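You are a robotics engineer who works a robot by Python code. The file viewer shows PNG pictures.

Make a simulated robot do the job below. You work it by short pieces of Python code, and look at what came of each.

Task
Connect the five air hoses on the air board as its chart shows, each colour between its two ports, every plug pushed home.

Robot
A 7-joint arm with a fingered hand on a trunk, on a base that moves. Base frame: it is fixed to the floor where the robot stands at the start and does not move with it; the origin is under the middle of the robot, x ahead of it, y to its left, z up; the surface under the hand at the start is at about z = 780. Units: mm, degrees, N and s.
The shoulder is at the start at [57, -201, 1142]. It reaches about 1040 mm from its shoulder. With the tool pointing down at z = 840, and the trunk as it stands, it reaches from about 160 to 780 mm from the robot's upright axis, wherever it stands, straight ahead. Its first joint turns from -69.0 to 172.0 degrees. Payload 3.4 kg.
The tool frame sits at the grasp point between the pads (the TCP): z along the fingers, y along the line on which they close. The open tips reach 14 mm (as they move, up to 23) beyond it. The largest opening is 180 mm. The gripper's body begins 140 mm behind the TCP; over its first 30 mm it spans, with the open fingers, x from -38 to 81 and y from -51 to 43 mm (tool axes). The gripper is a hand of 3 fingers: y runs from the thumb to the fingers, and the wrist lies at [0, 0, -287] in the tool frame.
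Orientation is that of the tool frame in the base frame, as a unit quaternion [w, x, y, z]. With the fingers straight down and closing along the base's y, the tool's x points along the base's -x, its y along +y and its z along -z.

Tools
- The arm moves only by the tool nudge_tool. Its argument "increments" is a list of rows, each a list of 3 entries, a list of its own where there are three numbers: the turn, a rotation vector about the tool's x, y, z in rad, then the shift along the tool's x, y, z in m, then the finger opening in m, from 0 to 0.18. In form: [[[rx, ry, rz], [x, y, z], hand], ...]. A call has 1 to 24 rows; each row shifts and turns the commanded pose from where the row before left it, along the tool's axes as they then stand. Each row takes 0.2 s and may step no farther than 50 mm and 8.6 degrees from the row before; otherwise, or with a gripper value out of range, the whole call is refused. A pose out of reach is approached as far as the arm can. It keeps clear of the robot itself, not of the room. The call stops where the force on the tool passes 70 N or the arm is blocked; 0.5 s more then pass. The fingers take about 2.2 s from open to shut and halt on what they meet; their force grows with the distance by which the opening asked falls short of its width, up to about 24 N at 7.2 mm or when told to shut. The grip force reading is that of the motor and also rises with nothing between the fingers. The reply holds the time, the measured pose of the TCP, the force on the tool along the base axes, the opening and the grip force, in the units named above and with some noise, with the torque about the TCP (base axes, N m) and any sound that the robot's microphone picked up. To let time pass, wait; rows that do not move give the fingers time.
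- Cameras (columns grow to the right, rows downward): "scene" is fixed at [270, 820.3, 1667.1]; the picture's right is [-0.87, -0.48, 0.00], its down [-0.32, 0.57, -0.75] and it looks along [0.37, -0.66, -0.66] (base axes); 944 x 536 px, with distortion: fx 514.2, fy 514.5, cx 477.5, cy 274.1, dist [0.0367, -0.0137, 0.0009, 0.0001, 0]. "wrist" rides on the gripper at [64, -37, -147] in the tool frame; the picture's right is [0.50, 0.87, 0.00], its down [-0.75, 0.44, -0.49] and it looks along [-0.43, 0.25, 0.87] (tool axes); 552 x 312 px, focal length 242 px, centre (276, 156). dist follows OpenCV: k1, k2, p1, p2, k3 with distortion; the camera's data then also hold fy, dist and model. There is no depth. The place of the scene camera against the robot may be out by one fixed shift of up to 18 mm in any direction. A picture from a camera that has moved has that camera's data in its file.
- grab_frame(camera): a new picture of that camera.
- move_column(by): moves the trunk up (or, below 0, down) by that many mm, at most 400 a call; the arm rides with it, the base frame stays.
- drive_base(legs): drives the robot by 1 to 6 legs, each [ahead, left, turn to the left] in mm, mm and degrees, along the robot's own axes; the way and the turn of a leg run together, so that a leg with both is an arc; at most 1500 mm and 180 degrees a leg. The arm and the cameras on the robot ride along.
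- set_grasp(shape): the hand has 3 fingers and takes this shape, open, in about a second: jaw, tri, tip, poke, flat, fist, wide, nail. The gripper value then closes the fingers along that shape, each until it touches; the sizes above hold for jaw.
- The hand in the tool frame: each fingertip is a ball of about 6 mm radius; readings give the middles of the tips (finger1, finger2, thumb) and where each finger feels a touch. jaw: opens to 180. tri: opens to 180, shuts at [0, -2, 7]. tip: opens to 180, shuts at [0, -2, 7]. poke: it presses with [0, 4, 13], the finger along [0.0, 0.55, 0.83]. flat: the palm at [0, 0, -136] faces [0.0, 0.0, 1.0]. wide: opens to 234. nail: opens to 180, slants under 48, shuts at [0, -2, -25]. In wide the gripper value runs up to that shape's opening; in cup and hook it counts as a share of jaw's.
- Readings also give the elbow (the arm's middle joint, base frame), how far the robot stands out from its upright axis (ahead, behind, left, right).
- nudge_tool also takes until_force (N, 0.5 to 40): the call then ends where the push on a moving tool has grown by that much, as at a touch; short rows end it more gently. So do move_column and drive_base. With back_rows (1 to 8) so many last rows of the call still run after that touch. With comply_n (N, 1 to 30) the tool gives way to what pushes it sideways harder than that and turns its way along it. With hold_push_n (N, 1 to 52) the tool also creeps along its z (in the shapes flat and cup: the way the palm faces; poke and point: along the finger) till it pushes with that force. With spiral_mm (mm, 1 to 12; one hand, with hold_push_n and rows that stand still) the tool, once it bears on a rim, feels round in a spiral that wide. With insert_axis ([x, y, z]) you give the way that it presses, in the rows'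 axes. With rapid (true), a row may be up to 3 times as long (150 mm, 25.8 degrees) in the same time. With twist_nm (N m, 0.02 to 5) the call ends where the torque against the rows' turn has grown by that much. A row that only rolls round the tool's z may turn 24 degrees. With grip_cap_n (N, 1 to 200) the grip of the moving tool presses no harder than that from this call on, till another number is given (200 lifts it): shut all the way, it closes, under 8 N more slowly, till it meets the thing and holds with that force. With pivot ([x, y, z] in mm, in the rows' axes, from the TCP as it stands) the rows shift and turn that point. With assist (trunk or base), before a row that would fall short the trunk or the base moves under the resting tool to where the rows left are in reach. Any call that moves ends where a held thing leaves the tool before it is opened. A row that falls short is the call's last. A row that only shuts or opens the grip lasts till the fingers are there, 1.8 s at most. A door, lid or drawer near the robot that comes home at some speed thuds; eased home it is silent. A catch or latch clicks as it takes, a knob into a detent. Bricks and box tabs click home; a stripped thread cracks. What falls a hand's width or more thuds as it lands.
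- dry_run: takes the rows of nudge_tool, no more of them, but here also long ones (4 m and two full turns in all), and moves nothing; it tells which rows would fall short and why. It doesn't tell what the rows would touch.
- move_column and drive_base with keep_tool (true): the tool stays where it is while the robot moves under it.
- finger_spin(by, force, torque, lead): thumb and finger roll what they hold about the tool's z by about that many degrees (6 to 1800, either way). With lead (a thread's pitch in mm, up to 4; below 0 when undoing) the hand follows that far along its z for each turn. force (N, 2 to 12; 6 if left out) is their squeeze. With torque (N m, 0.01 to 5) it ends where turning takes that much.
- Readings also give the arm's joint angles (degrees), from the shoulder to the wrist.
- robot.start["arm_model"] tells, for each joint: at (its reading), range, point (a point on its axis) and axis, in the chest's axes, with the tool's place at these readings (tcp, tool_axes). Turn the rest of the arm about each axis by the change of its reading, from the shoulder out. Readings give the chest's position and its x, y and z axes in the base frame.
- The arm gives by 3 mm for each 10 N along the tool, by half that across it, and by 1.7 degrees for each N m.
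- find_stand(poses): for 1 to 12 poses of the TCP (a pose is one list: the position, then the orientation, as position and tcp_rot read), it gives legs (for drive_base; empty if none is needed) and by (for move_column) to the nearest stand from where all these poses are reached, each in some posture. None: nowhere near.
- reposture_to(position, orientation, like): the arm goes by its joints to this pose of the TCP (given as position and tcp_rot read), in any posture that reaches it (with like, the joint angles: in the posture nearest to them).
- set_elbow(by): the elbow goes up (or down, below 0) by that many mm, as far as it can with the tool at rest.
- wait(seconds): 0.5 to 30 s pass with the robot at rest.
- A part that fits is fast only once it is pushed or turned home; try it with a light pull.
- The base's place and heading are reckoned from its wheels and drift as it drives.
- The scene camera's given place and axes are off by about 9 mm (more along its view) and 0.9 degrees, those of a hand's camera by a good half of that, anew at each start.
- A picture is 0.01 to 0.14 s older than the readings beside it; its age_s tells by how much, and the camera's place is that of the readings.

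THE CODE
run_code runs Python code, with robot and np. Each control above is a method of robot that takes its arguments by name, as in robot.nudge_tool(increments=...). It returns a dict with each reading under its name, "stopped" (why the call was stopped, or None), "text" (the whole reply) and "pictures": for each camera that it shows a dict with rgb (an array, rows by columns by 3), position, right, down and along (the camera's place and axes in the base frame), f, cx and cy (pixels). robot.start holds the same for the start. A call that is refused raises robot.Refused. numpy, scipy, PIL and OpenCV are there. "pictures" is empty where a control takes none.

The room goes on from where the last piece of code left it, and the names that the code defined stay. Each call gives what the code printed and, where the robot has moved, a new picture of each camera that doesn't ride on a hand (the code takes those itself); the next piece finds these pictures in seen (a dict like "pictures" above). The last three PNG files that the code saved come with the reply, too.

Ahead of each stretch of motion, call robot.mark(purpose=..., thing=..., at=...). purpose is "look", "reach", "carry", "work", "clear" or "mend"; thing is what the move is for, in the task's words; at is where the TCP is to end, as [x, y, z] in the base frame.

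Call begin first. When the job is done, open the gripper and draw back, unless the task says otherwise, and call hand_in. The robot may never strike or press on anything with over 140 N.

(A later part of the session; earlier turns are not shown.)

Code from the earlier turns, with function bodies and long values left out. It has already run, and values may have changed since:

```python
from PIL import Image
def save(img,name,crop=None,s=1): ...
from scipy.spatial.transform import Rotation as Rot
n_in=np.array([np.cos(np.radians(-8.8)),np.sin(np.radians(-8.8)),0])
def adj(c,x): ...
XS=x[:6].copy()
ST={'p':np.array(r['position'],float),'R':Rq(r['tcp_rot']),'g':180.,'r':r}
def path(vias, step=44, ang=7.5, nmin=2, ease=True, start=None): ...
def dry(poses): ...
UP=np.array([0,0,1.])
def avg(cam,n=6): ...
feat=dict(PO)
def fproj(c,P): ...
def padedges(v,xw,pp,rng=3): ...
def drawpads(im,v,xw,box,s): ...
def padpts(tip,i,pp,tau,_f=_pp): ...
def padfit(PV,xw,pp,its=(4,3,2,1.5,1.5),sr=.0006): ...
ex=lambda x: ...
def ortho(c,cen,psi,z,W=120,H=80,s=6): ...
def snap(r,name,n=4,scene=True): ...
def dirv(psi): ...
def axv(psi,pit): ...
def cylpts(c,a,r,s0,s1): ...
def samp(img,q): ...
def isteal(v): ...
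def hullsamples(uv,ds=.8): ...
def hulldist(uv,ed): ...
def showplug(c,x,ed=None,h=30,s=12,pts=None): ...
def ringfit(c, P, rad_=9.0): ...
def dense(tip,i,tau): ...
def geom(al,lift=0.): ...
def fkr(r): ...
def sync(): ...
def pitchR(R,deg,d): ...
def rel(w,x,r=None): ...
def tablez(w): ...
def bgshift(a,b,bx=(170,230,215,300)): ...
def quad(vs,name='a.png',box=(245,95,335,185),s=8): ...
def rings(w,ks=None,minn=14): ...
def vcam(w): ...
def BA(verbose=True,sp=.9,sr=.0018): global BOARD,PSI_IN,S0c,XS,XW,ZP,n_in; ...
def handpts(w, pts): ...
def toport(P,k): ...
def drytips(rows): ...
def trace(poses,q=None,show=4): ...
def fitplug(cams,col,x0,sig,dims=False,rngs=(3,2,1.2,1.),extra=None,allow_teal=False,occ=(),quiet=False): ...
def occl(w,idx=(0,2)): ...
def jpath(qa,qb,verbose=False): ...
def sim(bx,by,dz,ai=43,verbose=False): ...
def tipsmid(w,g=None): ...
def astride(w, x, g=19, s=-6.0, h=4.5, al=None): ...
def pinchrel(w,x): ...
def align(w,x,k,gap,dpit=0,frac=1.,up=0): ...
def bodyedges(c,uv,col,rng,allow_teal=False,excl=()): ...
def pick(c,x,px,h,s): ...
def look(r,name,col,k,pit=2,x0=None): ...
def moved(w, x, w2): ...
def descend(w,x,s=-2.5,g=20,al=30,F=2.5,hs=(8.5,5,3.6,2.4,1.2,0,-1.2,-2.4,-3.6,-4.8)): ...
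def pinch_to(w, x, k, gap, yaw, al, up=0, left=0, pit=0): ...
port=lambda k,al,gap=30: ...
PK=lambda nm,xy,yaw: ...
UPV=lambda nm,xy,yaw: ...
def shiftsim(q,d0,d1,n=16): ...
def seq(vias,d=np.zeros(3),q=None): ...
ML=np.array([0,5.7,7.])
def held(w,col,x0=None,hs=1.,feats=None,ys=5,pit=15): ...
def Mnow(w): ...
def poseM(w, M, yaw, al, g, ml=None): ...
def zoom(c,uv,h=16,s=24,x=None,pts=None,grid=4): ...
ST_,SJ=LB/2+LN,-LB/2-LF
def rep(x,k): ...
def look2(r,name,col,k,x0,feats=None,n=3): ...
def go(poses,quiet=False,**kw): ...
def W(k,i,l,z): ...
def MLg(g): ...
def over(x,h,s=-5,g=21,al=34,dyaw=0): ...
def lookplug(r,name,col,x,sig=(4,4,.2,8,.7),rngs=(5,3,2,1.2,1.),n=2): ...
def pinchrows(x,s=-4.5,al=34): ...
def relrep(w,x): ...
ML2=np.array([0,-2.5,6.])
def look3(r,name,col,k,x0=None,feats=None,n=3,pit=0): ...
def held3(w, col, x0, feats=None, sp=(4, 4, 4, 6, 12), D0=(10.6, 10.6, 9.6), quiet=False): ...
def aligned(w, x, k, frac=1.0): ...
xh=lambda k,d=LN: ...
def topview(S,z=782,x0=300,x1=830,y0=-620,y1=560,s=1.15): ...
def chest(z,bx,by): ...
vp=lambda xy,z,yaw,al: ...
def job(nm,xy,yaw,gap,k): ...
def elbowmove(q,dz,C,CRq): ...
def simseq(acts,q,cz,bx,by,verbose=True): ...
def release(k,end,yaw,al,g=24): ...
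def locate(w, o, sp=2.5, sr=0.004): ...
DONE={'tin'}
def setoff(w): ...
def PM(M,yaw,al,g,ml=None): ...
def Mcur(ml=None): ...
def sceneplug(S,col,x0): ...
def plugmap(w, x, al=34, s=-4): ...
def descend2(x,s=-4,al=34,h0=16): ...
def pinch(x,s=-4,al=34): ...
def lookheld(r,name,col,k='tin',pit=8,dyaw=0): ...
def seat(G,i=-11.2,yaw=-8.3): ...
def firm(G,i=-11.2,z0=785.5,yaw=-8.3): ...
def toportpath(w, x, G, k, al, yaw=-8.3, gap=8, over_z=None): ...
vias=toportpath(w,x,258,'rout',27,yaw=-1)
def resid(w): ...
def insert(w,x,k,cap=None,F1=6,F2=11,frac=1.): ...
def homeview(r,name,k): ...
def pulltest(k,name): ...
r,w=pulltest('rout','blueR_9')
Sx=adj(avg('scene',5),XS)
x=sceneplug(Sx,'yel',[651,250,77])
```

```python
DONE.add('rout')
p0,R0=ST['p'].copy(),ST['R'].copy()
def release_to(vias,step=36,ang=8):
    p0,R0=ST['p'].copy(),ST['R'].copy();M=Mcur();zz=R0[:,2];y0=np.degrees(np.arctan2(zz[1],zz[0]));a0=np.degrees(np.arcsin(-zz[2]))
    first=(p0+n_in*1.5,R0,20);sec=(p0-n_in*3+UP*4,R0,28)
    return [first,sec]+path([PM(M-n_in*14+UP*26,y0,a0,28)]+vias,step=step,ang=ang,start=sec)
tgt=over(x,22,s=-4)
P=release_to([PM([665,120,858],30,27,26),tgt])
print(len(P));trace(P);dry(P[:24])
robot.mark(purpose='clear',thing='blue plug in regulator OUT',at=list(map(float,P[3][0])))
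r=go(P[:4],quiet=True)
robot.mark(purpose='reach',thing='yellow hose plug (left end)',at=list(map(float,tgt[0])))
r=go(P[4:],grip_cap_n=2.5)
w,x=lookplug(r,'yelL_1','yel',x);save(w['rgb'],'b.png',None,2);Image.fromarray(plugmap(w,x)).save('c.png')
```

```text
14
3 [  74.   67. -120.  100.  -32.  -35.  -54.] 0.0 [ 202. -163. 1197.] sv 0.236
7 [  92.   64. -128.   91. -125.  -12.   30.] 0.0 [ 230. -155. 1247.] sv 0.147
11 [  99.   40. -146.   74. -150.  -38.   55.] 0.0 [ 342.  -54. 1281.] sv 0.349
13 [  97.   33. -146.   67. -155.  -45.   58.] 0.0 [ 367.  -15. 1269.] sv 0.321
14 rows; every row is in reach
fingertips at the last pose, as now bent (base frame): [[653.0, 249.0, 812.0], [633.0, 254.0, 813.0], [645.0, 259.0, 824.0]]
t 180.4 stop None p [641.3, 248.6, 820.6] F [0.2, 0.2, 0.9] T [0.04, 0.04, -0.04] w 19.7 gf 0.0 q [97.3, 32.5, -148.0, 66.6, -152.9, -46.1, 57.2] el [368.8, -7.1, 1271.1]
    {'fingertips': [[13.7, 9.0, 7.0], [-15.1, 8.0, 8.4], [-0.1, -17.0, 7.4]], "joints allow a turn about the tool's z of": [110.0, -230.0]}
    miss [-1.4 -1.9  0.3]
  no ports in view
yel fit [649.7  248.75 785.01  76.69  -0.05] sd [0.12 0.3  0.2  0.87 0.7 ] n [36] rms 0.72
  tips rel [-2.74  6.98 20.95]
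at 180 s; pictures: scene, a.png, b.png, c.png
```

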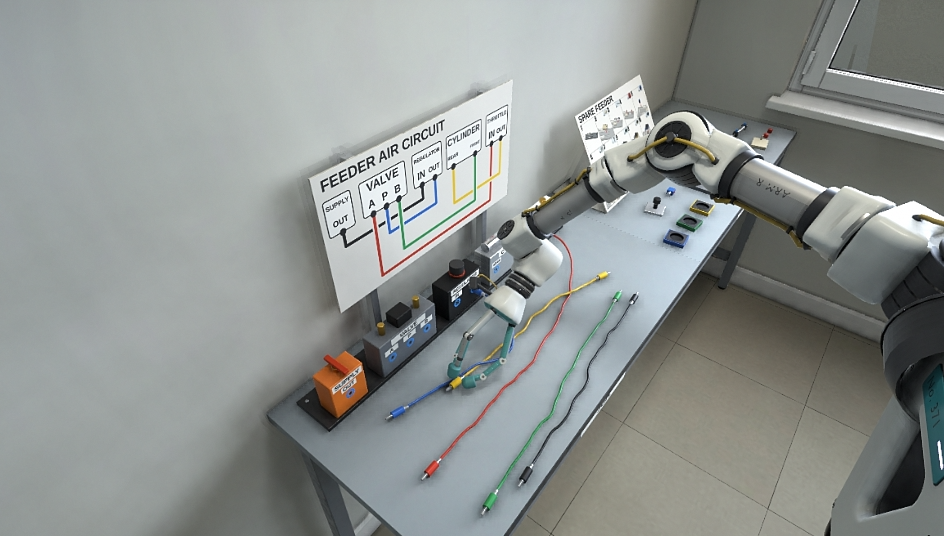

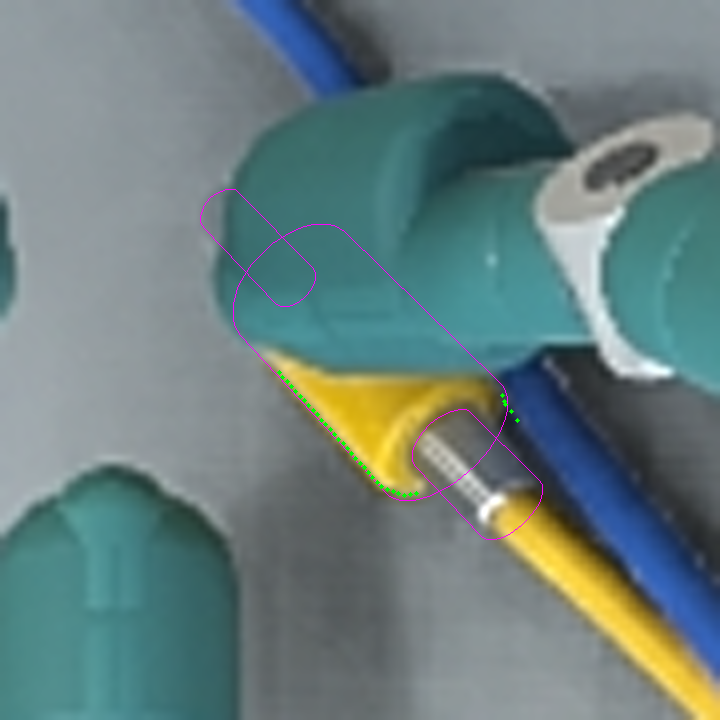

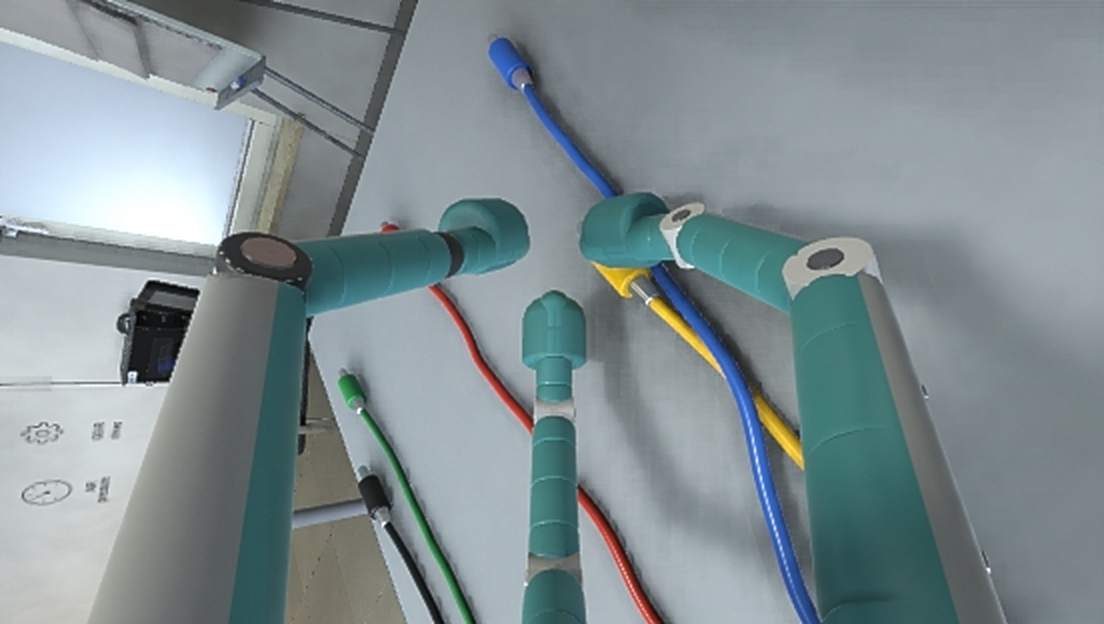

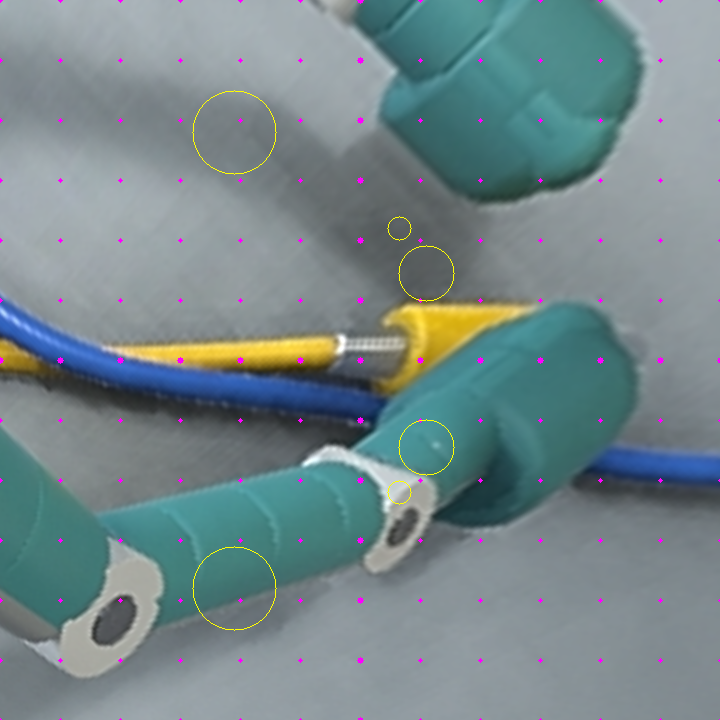

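```python
def homeview(r,name,k):
    w=snap(r,name,n=2,scene=False);w['S']=adj(avg('scene',2),XS);locate(w,rings(w));c=vcam(w)
    print('  fingers at',toport(handpts(w,ML2)[0],k))
    Image.fromarray(np.hstack([showplug(c,xh(k),None,35,10,pts=feat[k]),showplug(w['S'],xh(k),None,14,25,pts=feat[k])])).save('a.png');return w
l=np.cross(UP,axv(x[3],0));a=axv(x[3],0)
def sh(d,dy,back=0): return np.r_[x[:3]+l*d-a*back,x[3]+dy,0]
P=[over(x,18,-4),over(x,12,-4),over(x,7,-4),over(sh(2,0),5.3,-4),over(sh(8,2),5,-4),over(sh(15,4,.7),5,-4),over(sh(22,6,1.5),5,-4),over(sh(28,7.5,2.4),5,-4),over(sh(30,8,2.7),5,-4)]
robot.mark(purpose='reach',thing='yellow hose plug (left end), off the blue hose',at=list(map(float,P[-1][0])))
r=go(P)
w,x=lookplug(r,'yelL_2','yel',sh(28,8,2.5),sig=(5,5,.2,10,.7),rngs=(6,4,3,2,1.2,1.));save(w['rgb'],'b.png',None,2);Image.fromarray(plugmap(w,x)).save('c.png')
```

```text
t 182.6 stop None p [621.6, 250.3, 802.4] F [-0.2, -0.6, 0.3] T [0.04, 0.03, 0.02] w 19.6 gf 0.0 q [93.9, 30.2, -147.7, 60.9, -156.8, -54.4, 55.4] el [375.3, 7.1, 1250.4]
    {'fingertips': [[13.7, 9.0, 7.0], [-15.1, 8.0, 8.4], [-0.1, -17.0, 7.4]], "joints allow a turn about the tool's z of": [110.0, -230.0]}
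    miss [ 1.4 -1.3 -2. ]
  no ports in view
yel fit [625.98 252.49 785.09  86.25   0.54] sd [0.11 0.28 0.22 0.55 0.85] n [64] rms 0.41
  tips rel [-4.33  2.9   3.97]
at 183 s; pictures: scene, a.png, b.png, c.png
```

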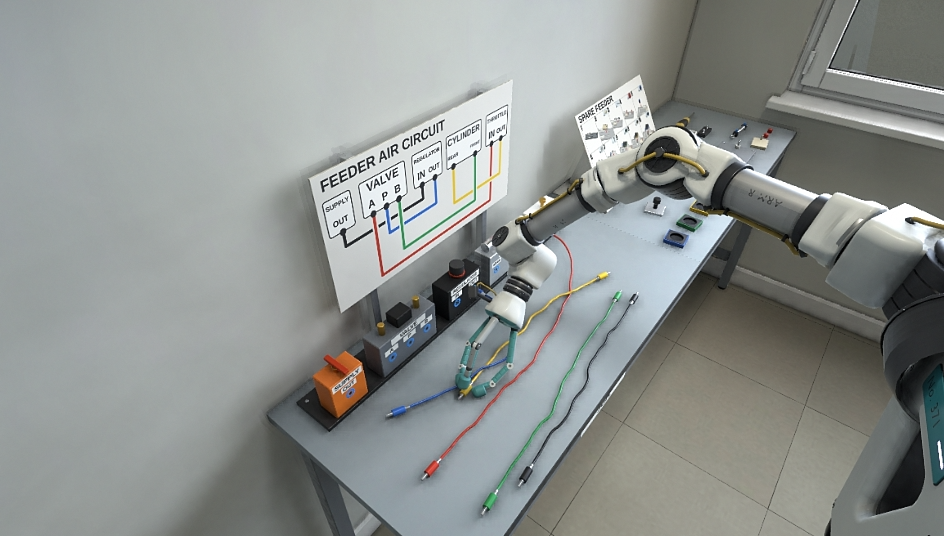

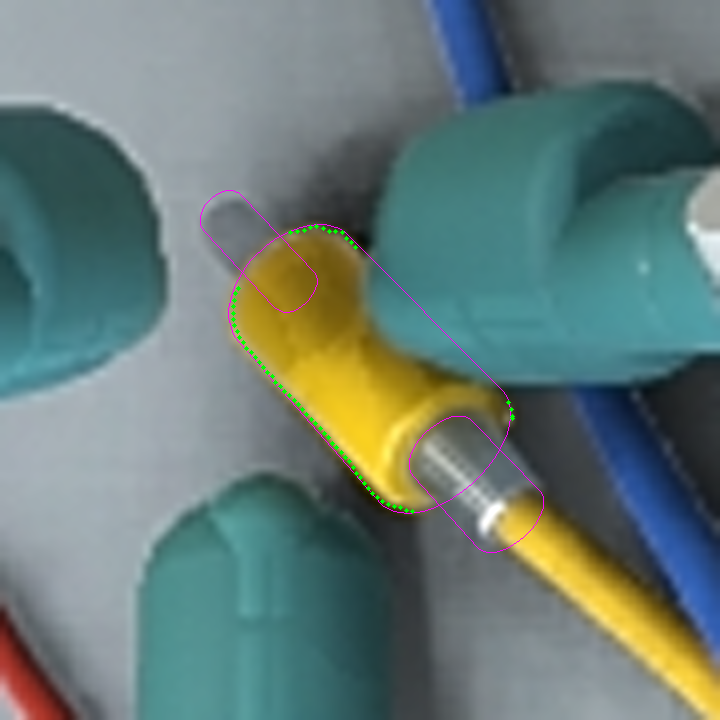

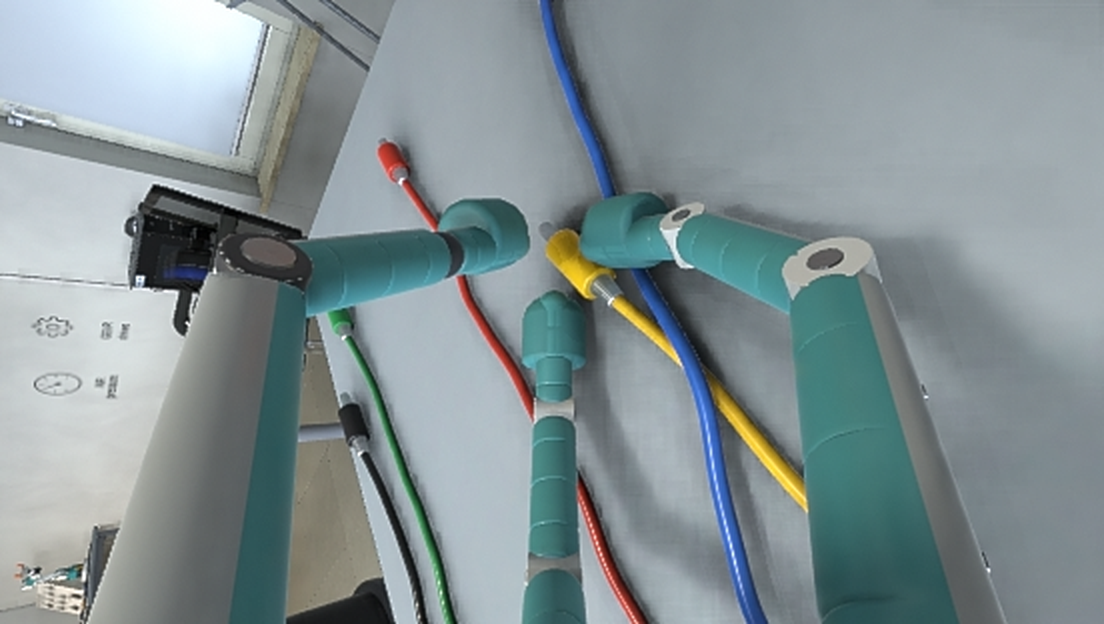

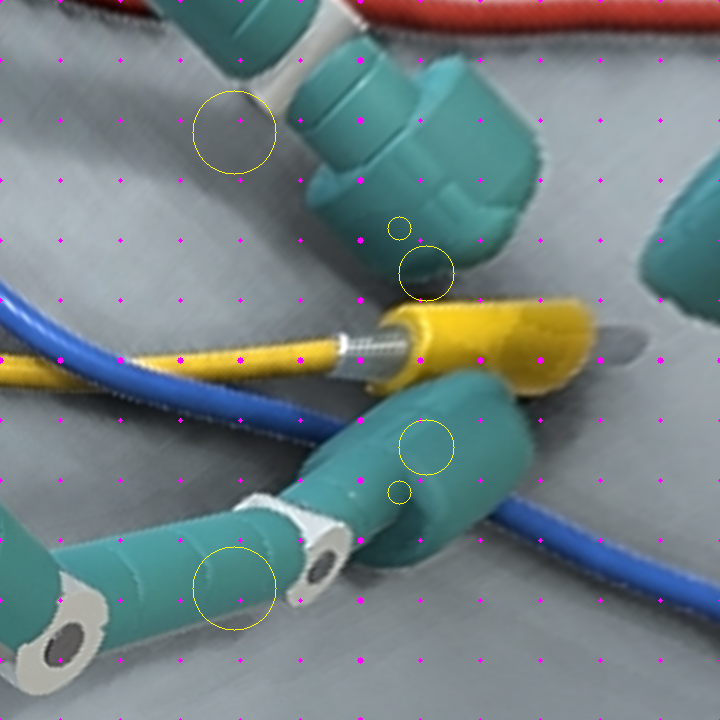

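```python
l=np.cross(UP,axv(x[3],0));a=axv(x[3],0)
P=[over(sh(6,1),5.5,-3.5),over(sh(13,3,.3),5.5,-3.5),over(sh(20,5,1),5.5,-3.5),over(sh(24,6,1.3),5.5,-3.5)]
r=go(P)
w,x=lookplug(r,'yelL_3','yel',sh(21,7,1.2),sig=(5,5,.2,10,.7),rngs=(6,4,3,2,1.2,1.));Image.fromarray(plugmap(w,x)).save('c.png')
```

```text
t 183.9 stop None p [598.0, 251.2, 805.9] F [-0.5, -0.4, 0.2] T [0.02, -0.02, 0.03] w 19.6 gf 0.1 q [93.6, 28.8, -148.1, 59.1, -160.3, -60.1, 53.9] el [379.8, 13.9, 1251.2]
    {'fingertips': [[15.1, 7.4, 7.4], [-15.1, 8.0, 8.4], [-0.1, -17.0, 7.4]], "joints allow a turn about the tool's z of": [110.0, -220.0]}
    miss [-1.6 -1.1  0. ]
  no ports in view
yel fit [603.58 253.97 785.02  95.69   0.03] sd [0.13 0.25 0.2  0.53 0.65] n [54] rms 0.32
  tips rel [-4.54  4.28  7.15]
at 184 s; pictures: scene, a.png, c.png
```

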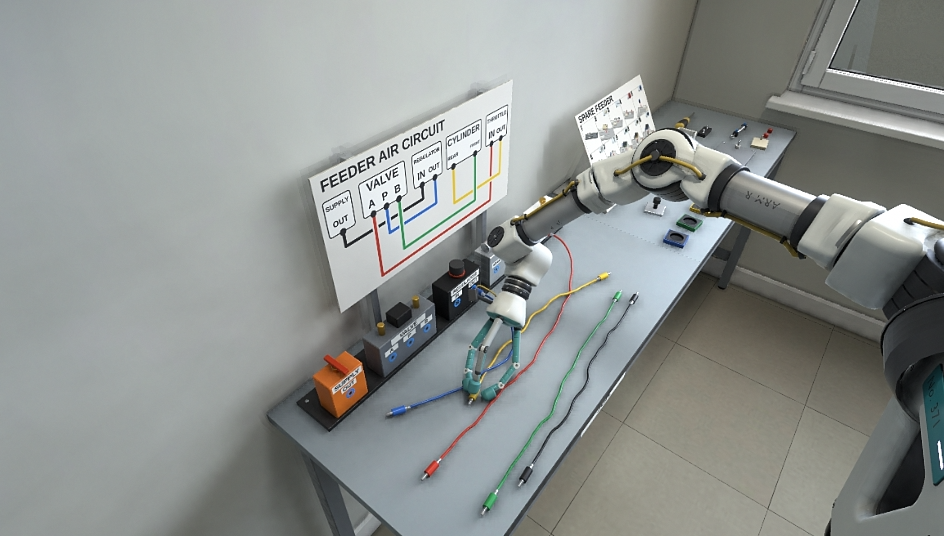

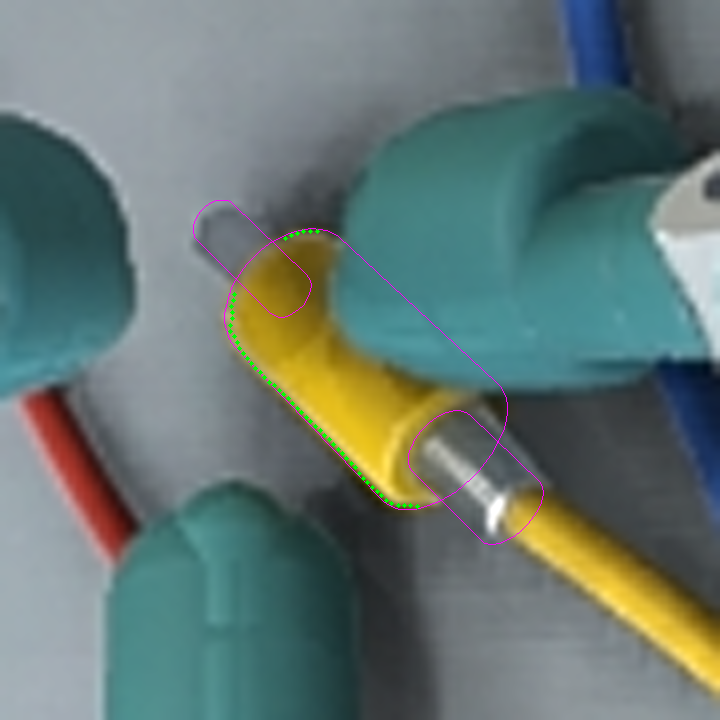

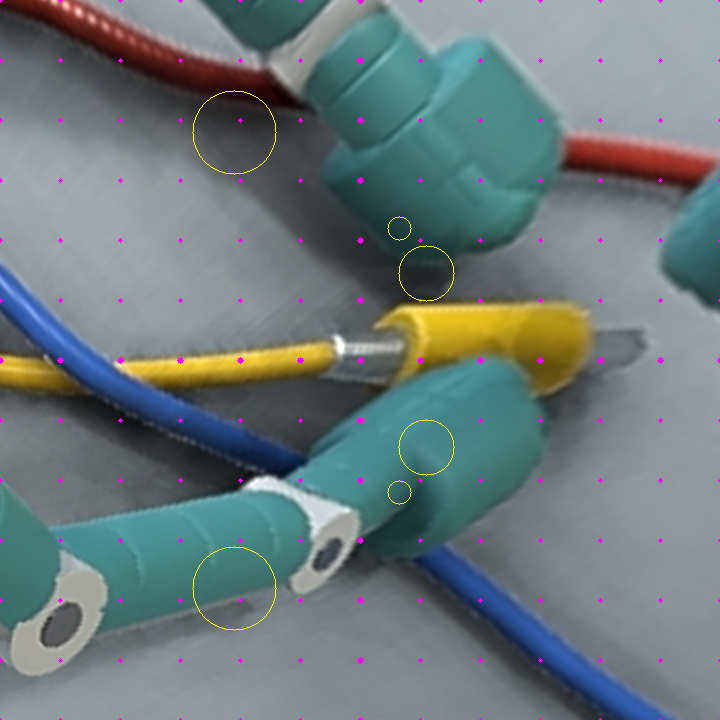

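```python
l=np.cross(UP,axv(x[3],0));a=axv(x[3],0)
P=[over(sh(3,-1.5),3,-4,19.5),over(sh(2.5,-1.5),0,-4,19.5)]
r=go(P)
w,x=lookplug(r,'yelL_4','yel',sh(1,0),rngs=(3,2,1.2,1.))
```

```text
t 184.8 stop None p [602.1, 250.1, 797.7] F [-0.3, -0.2, 2.1] T [-0.02, -0.01, 0.0] w 19.3 gf 0.0 q [91.2, 27.3, -147.2, 54.7, -161.3, -63.2, 53.9] el [380.8, 24.1, 1236.6]
    {'fingertips': [[12.5, 6.7, 7.2], [-15.1, 8.0, 8.4], [-0.1, -17.0, 7.4]], 'touch': [None, [-22.4, 17.0, 8.2], None], "joints allow a turn about the tool's z of": [110.0, -220.0]}
    miss [ 0.8 -2.7 -0.7]
  no ports in view
yel fit [600.93 253.72 785.27  97.43   1.2 ] sd [0.26 0.4  0.41 0.66 1.22] n [72] rms 0.97
  tips rel [-4.02  0.56 -1.06]
at 185 s; pictures: scene, a.png
```

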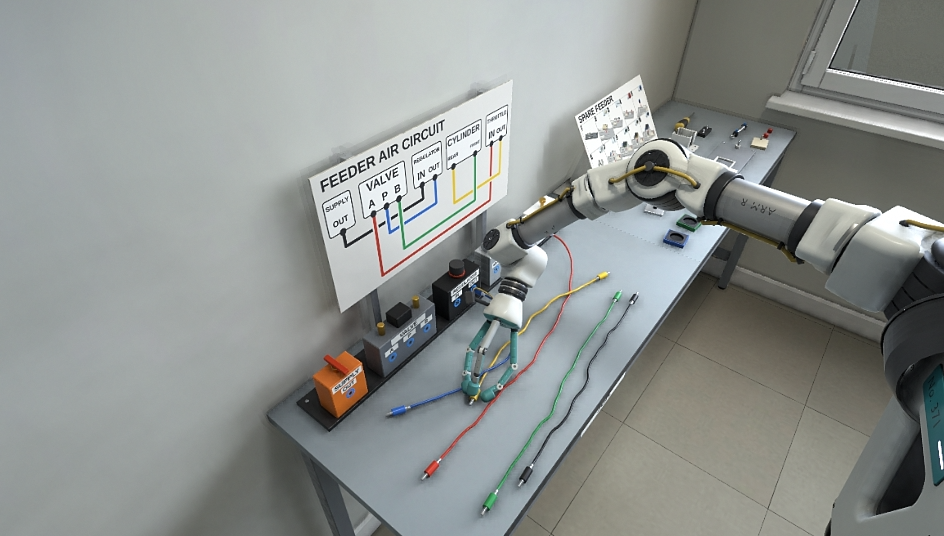

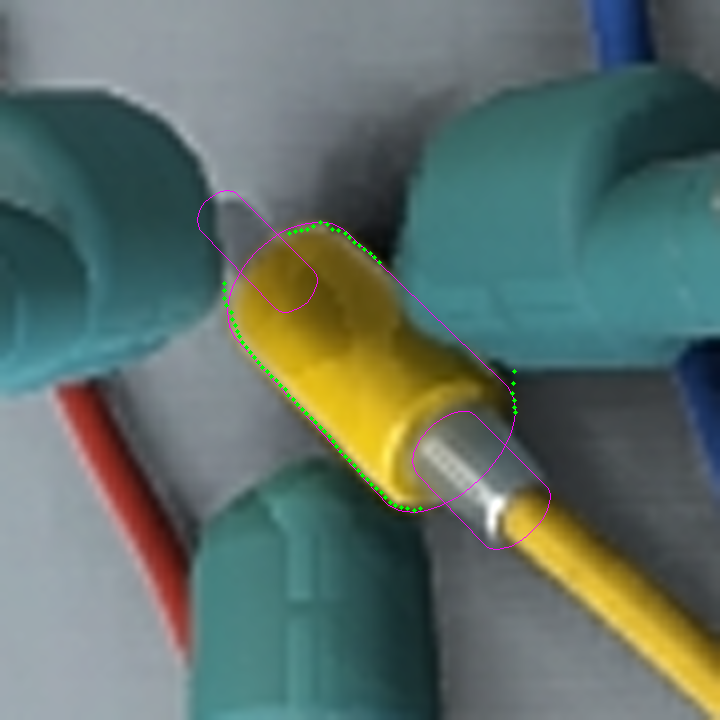

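```python
x[2]=784.6;x[3]=95
r=go([over(x,-1.5,-4,15),over(x,-2.3,-4,11)],grip_cap_n=2.5)
M0=Mcur()
vias=[PM(M0+UP*4.5,95,34,11),PM(M0+np.array([-3,0,12]),93,32,11),PM([560,240,801],80,27,11),PM([528,185,802],50,26,11),PM([530,105,802],15,26,11)]
robot.mark(purpose='carry',thing='yellow hose plug round the blue loop to the plate edge',at=list(map(float,PM(W('tin',-11,250,800),-8,30,11)[0])))
P=[vias[0]]+path(vias[1:],step=22,ang=6.5,start=vias[0]);print(len(P));trace(P)
if not r['stopped']:
    r=go(P,grip_cap_n=3 if r['grip_width']<17 else 3.3)
    w,x=lookheld(r,'yelL_5','yel',dyaw=10)
    Sx=adj(avg('scene',2),XS);Image.fromarray(topview(Sx)).save('c.png')
```

```text
t 185.9 stop None p [603.0, 249.8, 793.8] F [-0.4, -1.7, 3.1] T [-0.04, -0.06, -0.01] w 16.3 gf 2.6 q [90.2, 26.7, -146.8, 52.6, -161.9, -64.7, 53.7] el [384.6, 26.3, 1228.8]
    {'fingertips': [[11.9, 3.2, 6.2], [-12.1, 3.9, 6.9], [0.4, -11.7, 5.4]], 'touch': [[7.2, 3.8, 5.5], [-9.9, 5.6, 6.5], None], "joints allow a turn about the tool's z of": [110.0, -220.0]}
    miss [ 1.2 -1.9 -1. ]
15
3 [  94.   41. -145.   74. -154.  -50.   46.] 0.0 [ 338.  -57. 1254.] sv 0.343
7 [  93.   62. -141.   95. -135.  -28.   27.] 0.0 [ 235. -149. 1244.] sv 0.28
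11 [  70.   74. -125.  105.  -84.  -27.  -24.] 0.0 [ 152. -182. 1201.] sv 0.168
14 [  65.   74. -126.  110.  -61.  -41.  -42.] 0.0 [ 145. -182. 1190.] sv 0.247
t 189.7 stop None p [529.4, 104.7, 812.1] F [0.3, -0.7, 0.1] T [-0.01, 0.01, 0.01] w 12.6 gf 0.0 q [51.4, 75.5, -109.7, 110.0, -60.3, -37.6, -45.5] el [126.0, -183.2, 1176.7]
    {'fingertips': [[11.4, 3.5, 6.0], [-12.0, 4.5, 7.2], [0.1, -10.0, 5.9]], 'touch': [[7.5, 5.4, 6.7], [-6.9, 4.8, 8.1], None], "joints allow a turn about the tool's z of": [220.0, -130.0]}
    miss [ 1.5 -3.3 -1.6]
  view [-1.65 -1.39  0.07] [-0.25  0.08 -0.5 ] {'A': 51, 'P': 55, 'B': 62} res 0.1
yel fit [537.49 105.7  803.91  17.96  12.88] sd [0.56 0.49 0.58 1.09 2.74] n [45] rms 0.41
  pinch at [-4.86  0.16  0.75] yaw off 2.3
  pinch [-217.83  352.9   -25.28] plug [-213.22  355.1   -24.08]
at 190 s; pictures: scene, a.png, b.png, c.png
```

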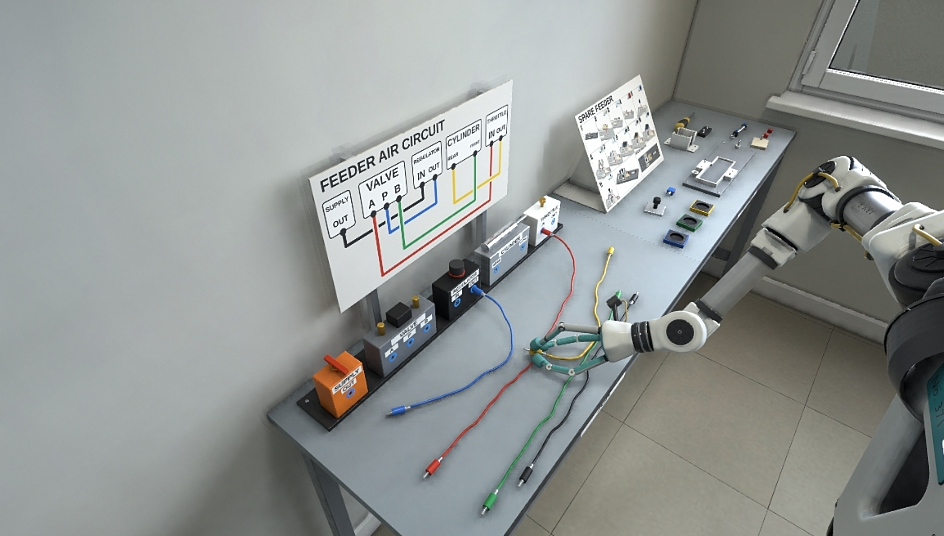

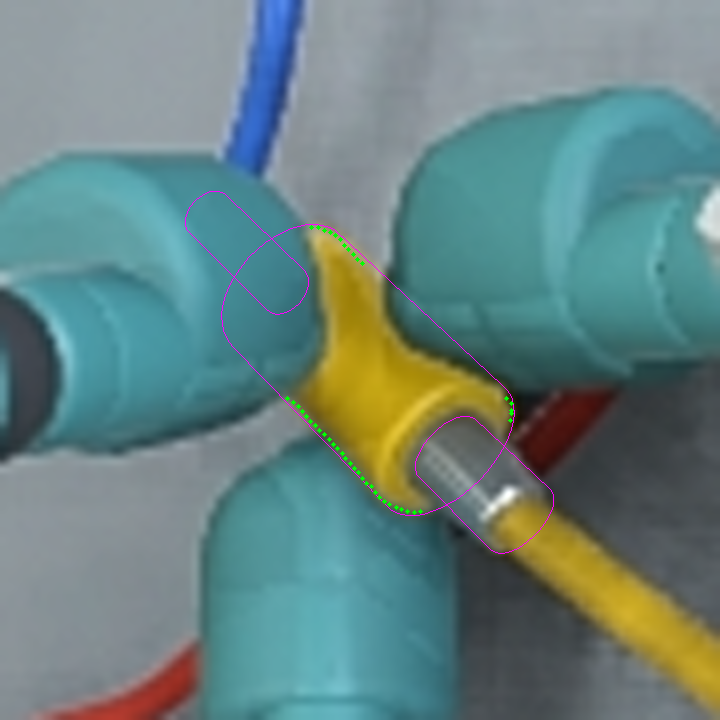

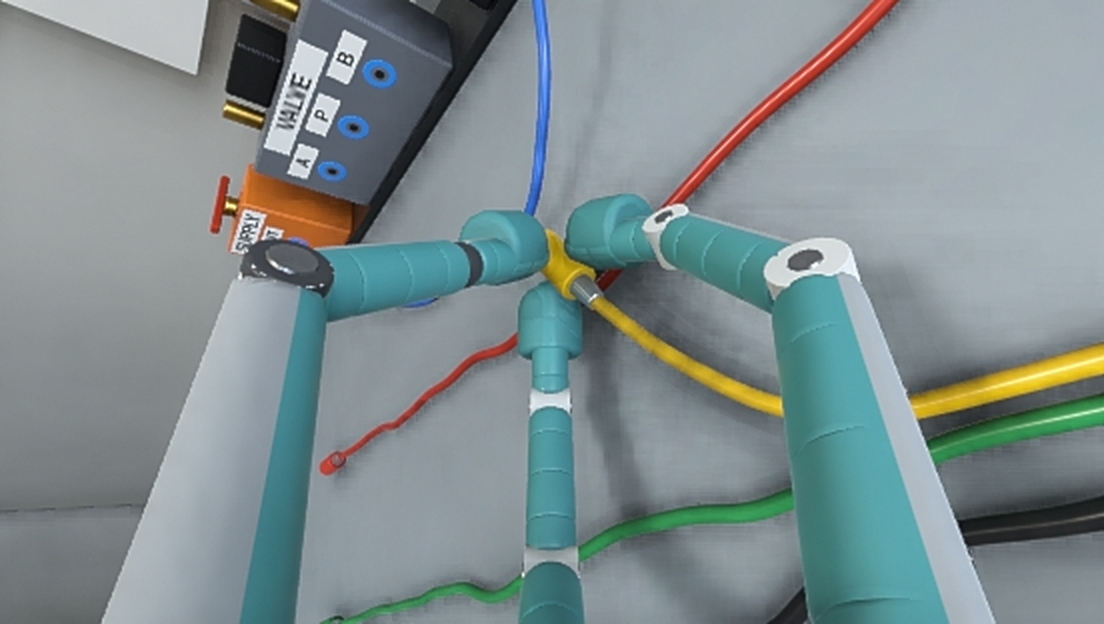

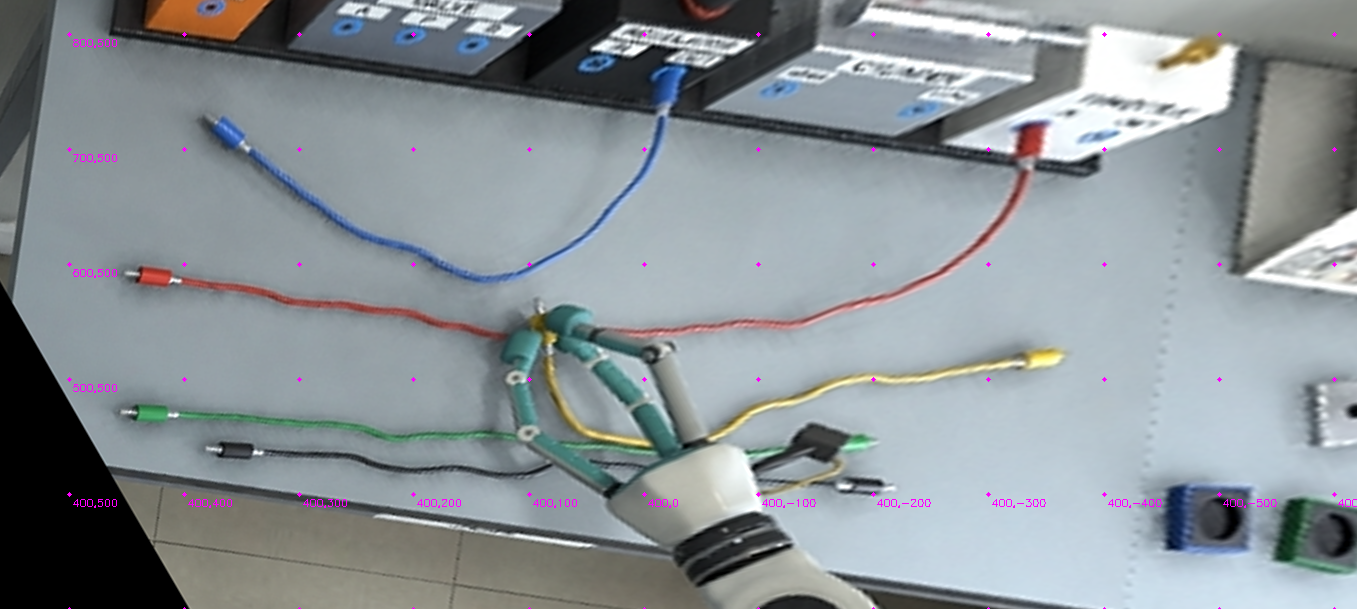

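```python
G=251
vias=[PM([575,35,802],3,26,11),PM([640,-12,802],-7,26,11),PM(W('tin',-40,G,802),-9,26,11),PM(W('tin',-11,G,800.5),-9,29,11)]
P=path(vias,step=26,ang=6.5);print(len(P))
r=go(P)
w,x=lookheld(r,'yelL_6','yel',dyaw=4)
```

```text
11
t 190.5 stop stopped in row 1: the held thing left the tool; the commanded pose is now the measured one p [529.4, 104.8, 812.1] F [0.4, 0.2, 0.3] T [0.02, -0.01, -0.01] w 11.4 gf 0.0 q [51.2, 75.5, -109.4, 110.1, -60.1, -37.7, -45.6] el [126.0, -183.2, 1176.7]
    {'fingertips': [[11.4, 7.6, 8.2], [-12.7, 7.1, 8.3], [-1.1, -12.1, 6.7]], 'touch': [[6.5, 8.4, 7.3], [-6.5, 7.3, 8.1], None], "joints allow a turn about the tool's z of": [220.0, -130.0], 'stopped in row 1': 'the held thing left the tool; the commanded pose is now the measured one'}
    miss [-190.   124.3    0.4]
  view [-1.76 -1.37 -0.  ] [-0.19  0.07 -0.51] {'A': 51, 'P': 55, 'B': 62} res 0.1
yel fit [537.22 106.26 800.68  18.23  11.92] sd [0.65 0.58 0.66 0.96 2.15] n [60] rms 0.53
  pinch at [-4.6   0.09  1.71] yaw off 2.5
  pinch [-218.04  353.27  -25.56] plug [-213.56  355.61  -27.3 ]
at 191 s; pictures: scene, a.png, b.png
```

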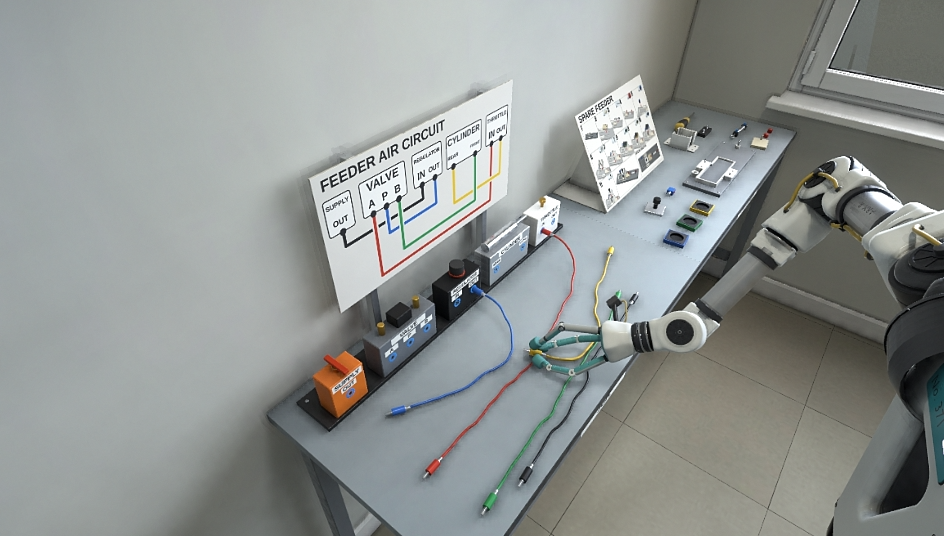

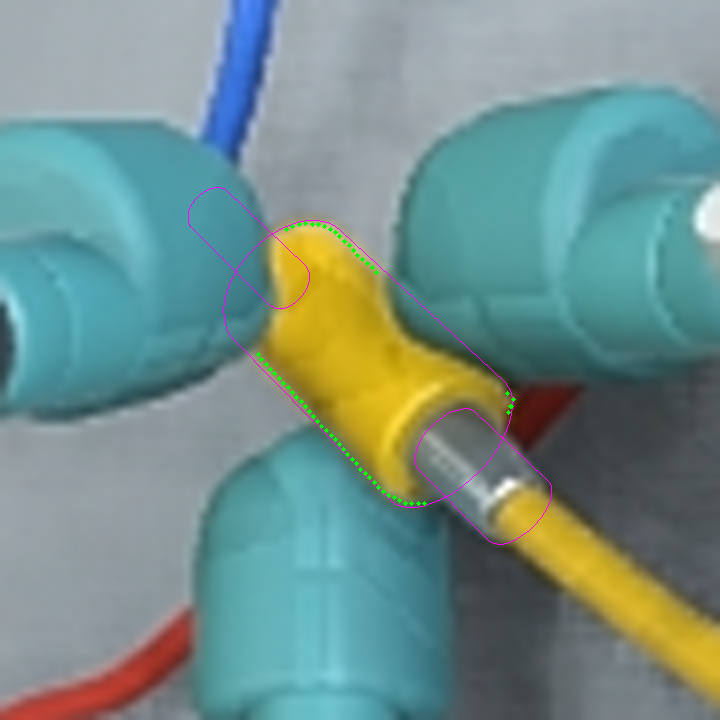

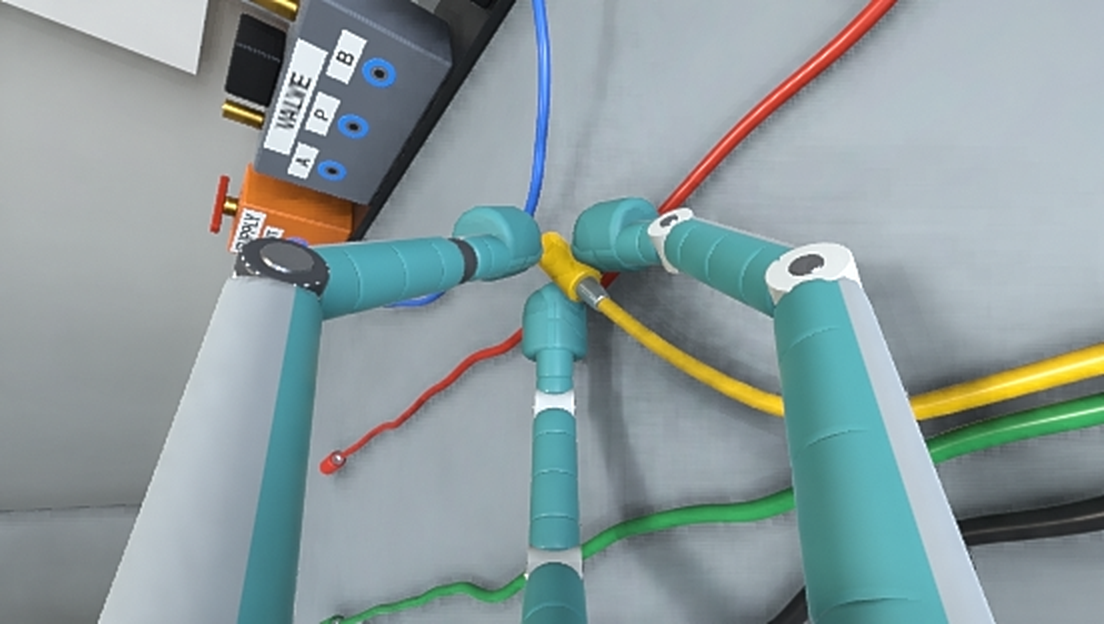

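```python
def gocont(P,tries=3,**kw):
    # goes on after a false 'held thing left' stop while both fingers still feel the plug
    for _ in range(tries):
        r=go(P,**kw)
        tc=r.get('touch') or [None]*3
        if not(r['stopped'] and 'held thing' in r['stopped'] and tc[0] is not None and tc[1] is not None): break
        d=[np.linalg.norm(q[0]-ST['p'])+200*Rot.from_matrix(q[1]@ST['R'].T).magnitude() for q in P];i=int(np.argmin(d))
        if d[i]<3 or i+1<len(P) and d[i+1]<np.linalg.norm(P[i+1][0]-P[i][0])+200*Rot.from_matrix(P[i+1][1]@P[i][1].T).magnitude(): i+=1
        P=P[i:]
        if not P: break
    return r
vias=[PM([575,35,802],3,26,11),PM([640,-12,802],-7,26,11),PM(W('tin',-40,G,802.5),-9,26,11),PM(W('tin',-11,G,801.5),-9,29,11)]
r=gocont(path(vias,step=26,ang=6.5),grip_cap_n=2)
w,x=lookheld(r,'yelL_7','yel',dyaw=4)
```

```text
t 193.8 stop None p [721.4, -25.5, 812.5] F [1.0, 0.0, -0.4] T [-0.01, 0.01, 0.01] w 11.2 gf 0.2 q [60.2, 61.6, -104.9, 88.2, -23.3, -38.4, -57.9] el [210.5, -140.9, 1150.5]
    {'fingertips': [[11.3, 6.0, 7.8], [-10.6, 5.7, 6.8], [-1.1, -12.1, 6.7]], 'touch': [[7.2, 5.8, 7.6], [-7.3, 6.2, 7.8], None], "joints allow a turn about the tool's z of": [360.0, -140.0]}
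    miss [ 0.7 -2.8  1.3]
  view [-2.7  -1.64 -0.17] [-0.26  0.1  -0.65] {'B': 48, 'rin': 85, 'rout': 72, 'rear': 132} res 0.6
yel fit [727.19 -29.44 801.4   -8.13   8.27] sd [0.78 0.26 0.67 0.98 2.03] n [57] rms 0.59
  pinch at [-3.63  0.73  0.06] yaw off 0.4
  pinch [ -9.66 249.66 -26.92] plug [ -5.96 248.83 -26.59]
at 194 s; pictures: scene, a.png, b.png
```

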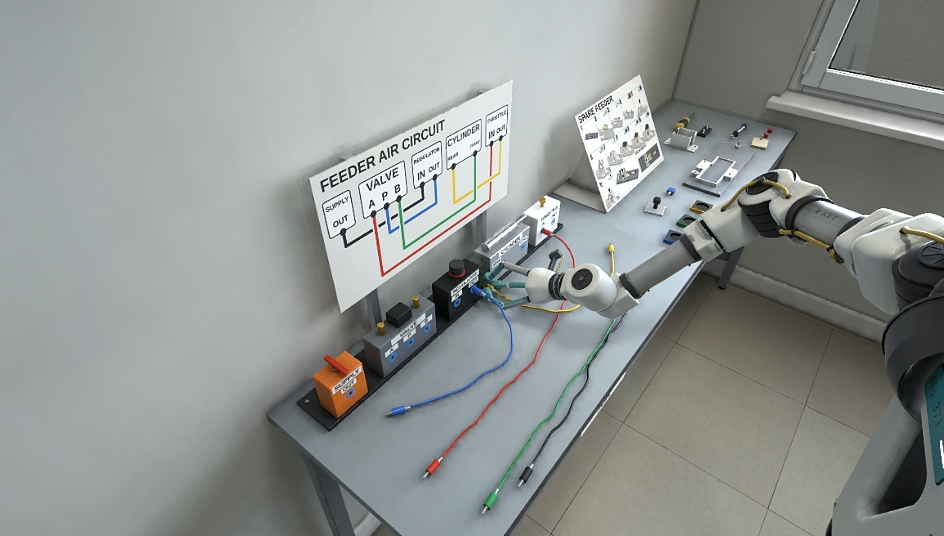

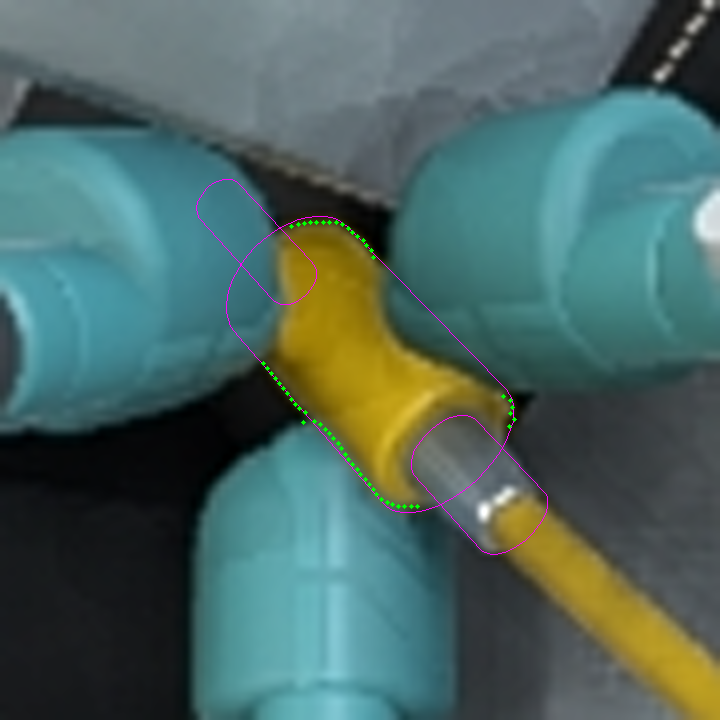

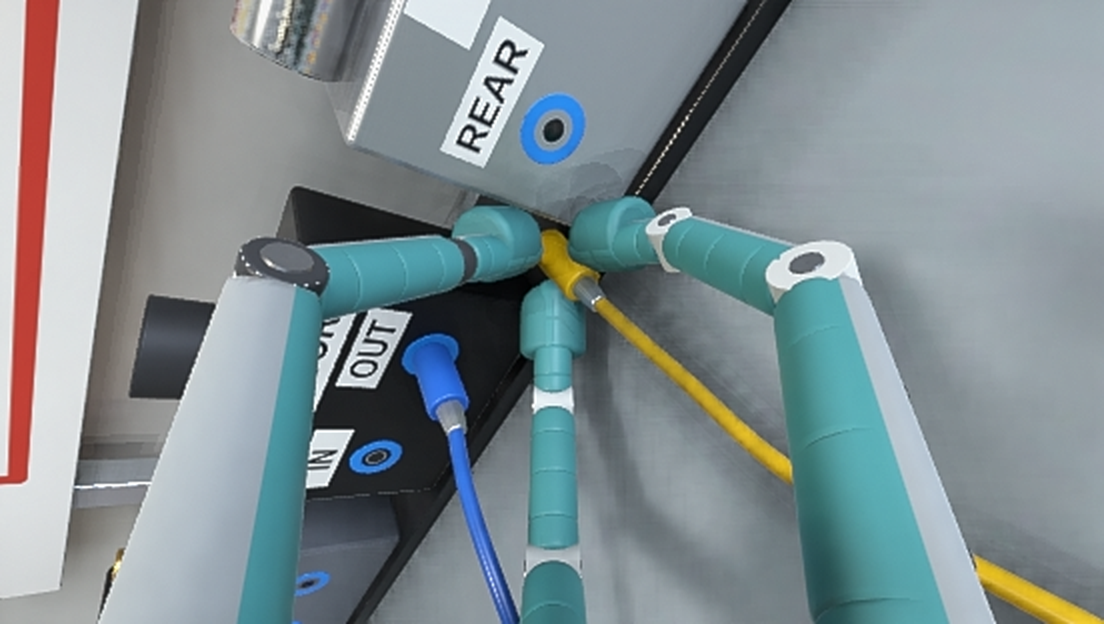

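```python
def seat(G,i=-11.6,yaw=-8.3):
    robot.mark(purpose='work',thing='seat the plug in the fingers on the plate edge',at=list(map(float,PM(W('tin',i,G,787),yaw,33,11)[0])))
    return gocont([PM(W('tin',i,G,z),yaw,al,g) for z,al,g in ((797.5,31,11),(793.5,33,11),(790,33,11),(787,33,14.5),(784.8,33,14.5))])
def seatview(r,name,col,x):
    w=snap(r,name,n=2,scene=False);locate(w,rings(w));c=vcam(w)
    x,ed=fitplug([c],col,np.r_[x[:2],795.5,x[3],2],[3,3,.2,4,5],occ=occl(w),allow_teal=True);relrep(w,x);print('  pinch',toport(handpts(w,ML)[0],'tin'),handpts(w,ML)[0][2].round(1))
    Image.fromarray(showplug(c,x,ed[0],45,8)).save('a.png');return w,x
r=seat(251)
w,x=seatview(r,'yelL_8','yel',x)
```

```text
t 195.4 stop None p [719.5, -20.0, 798.4] F [-0.3, 0.3, 2.7] T [0.03, -0.08, -0.04] w 14.4 gf 0.1 q [62.1, 61.1, -106.6, 88.1, -16.9, -35.8, -62.6] el [215.4, -138.9, 1150.7]
    {'fingertips': [[7.2, 8.8, 6.6], [-6.8, 8.8, 5.6], [-0.7, -16.5, 7.5]], 'touch': [[4.0, 7.2, 4.6], [-5.9, 8.8, 4.1], [-0.3, -12.6, 10.9]], "joints allow a turn about the tool's z of": [360.0, -140.0]}
    miss [-0.   1.2  3.2]
  view [-2.03 -2.81 -0.08] [-0.28  0.09 -0.61] {'B': 20, 'rin': 90, 'rout': 77, 'rear': 145} res 0.1
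yel fit [726.76 -25.7  795.75  -9.11  -0.99] sd [0.49 0.16 0.38 0.83 1.67] n [63] rms 0.78
  tips in plug frame [[-6.7, -7.1, -10.3], [-7.8, 6.9, -9.9], [7.3, 1.2, 10.6]]
  pinch [-11.88 252.69 -40.12] 787.9
at 195 s; pictures: scene, a.png
```

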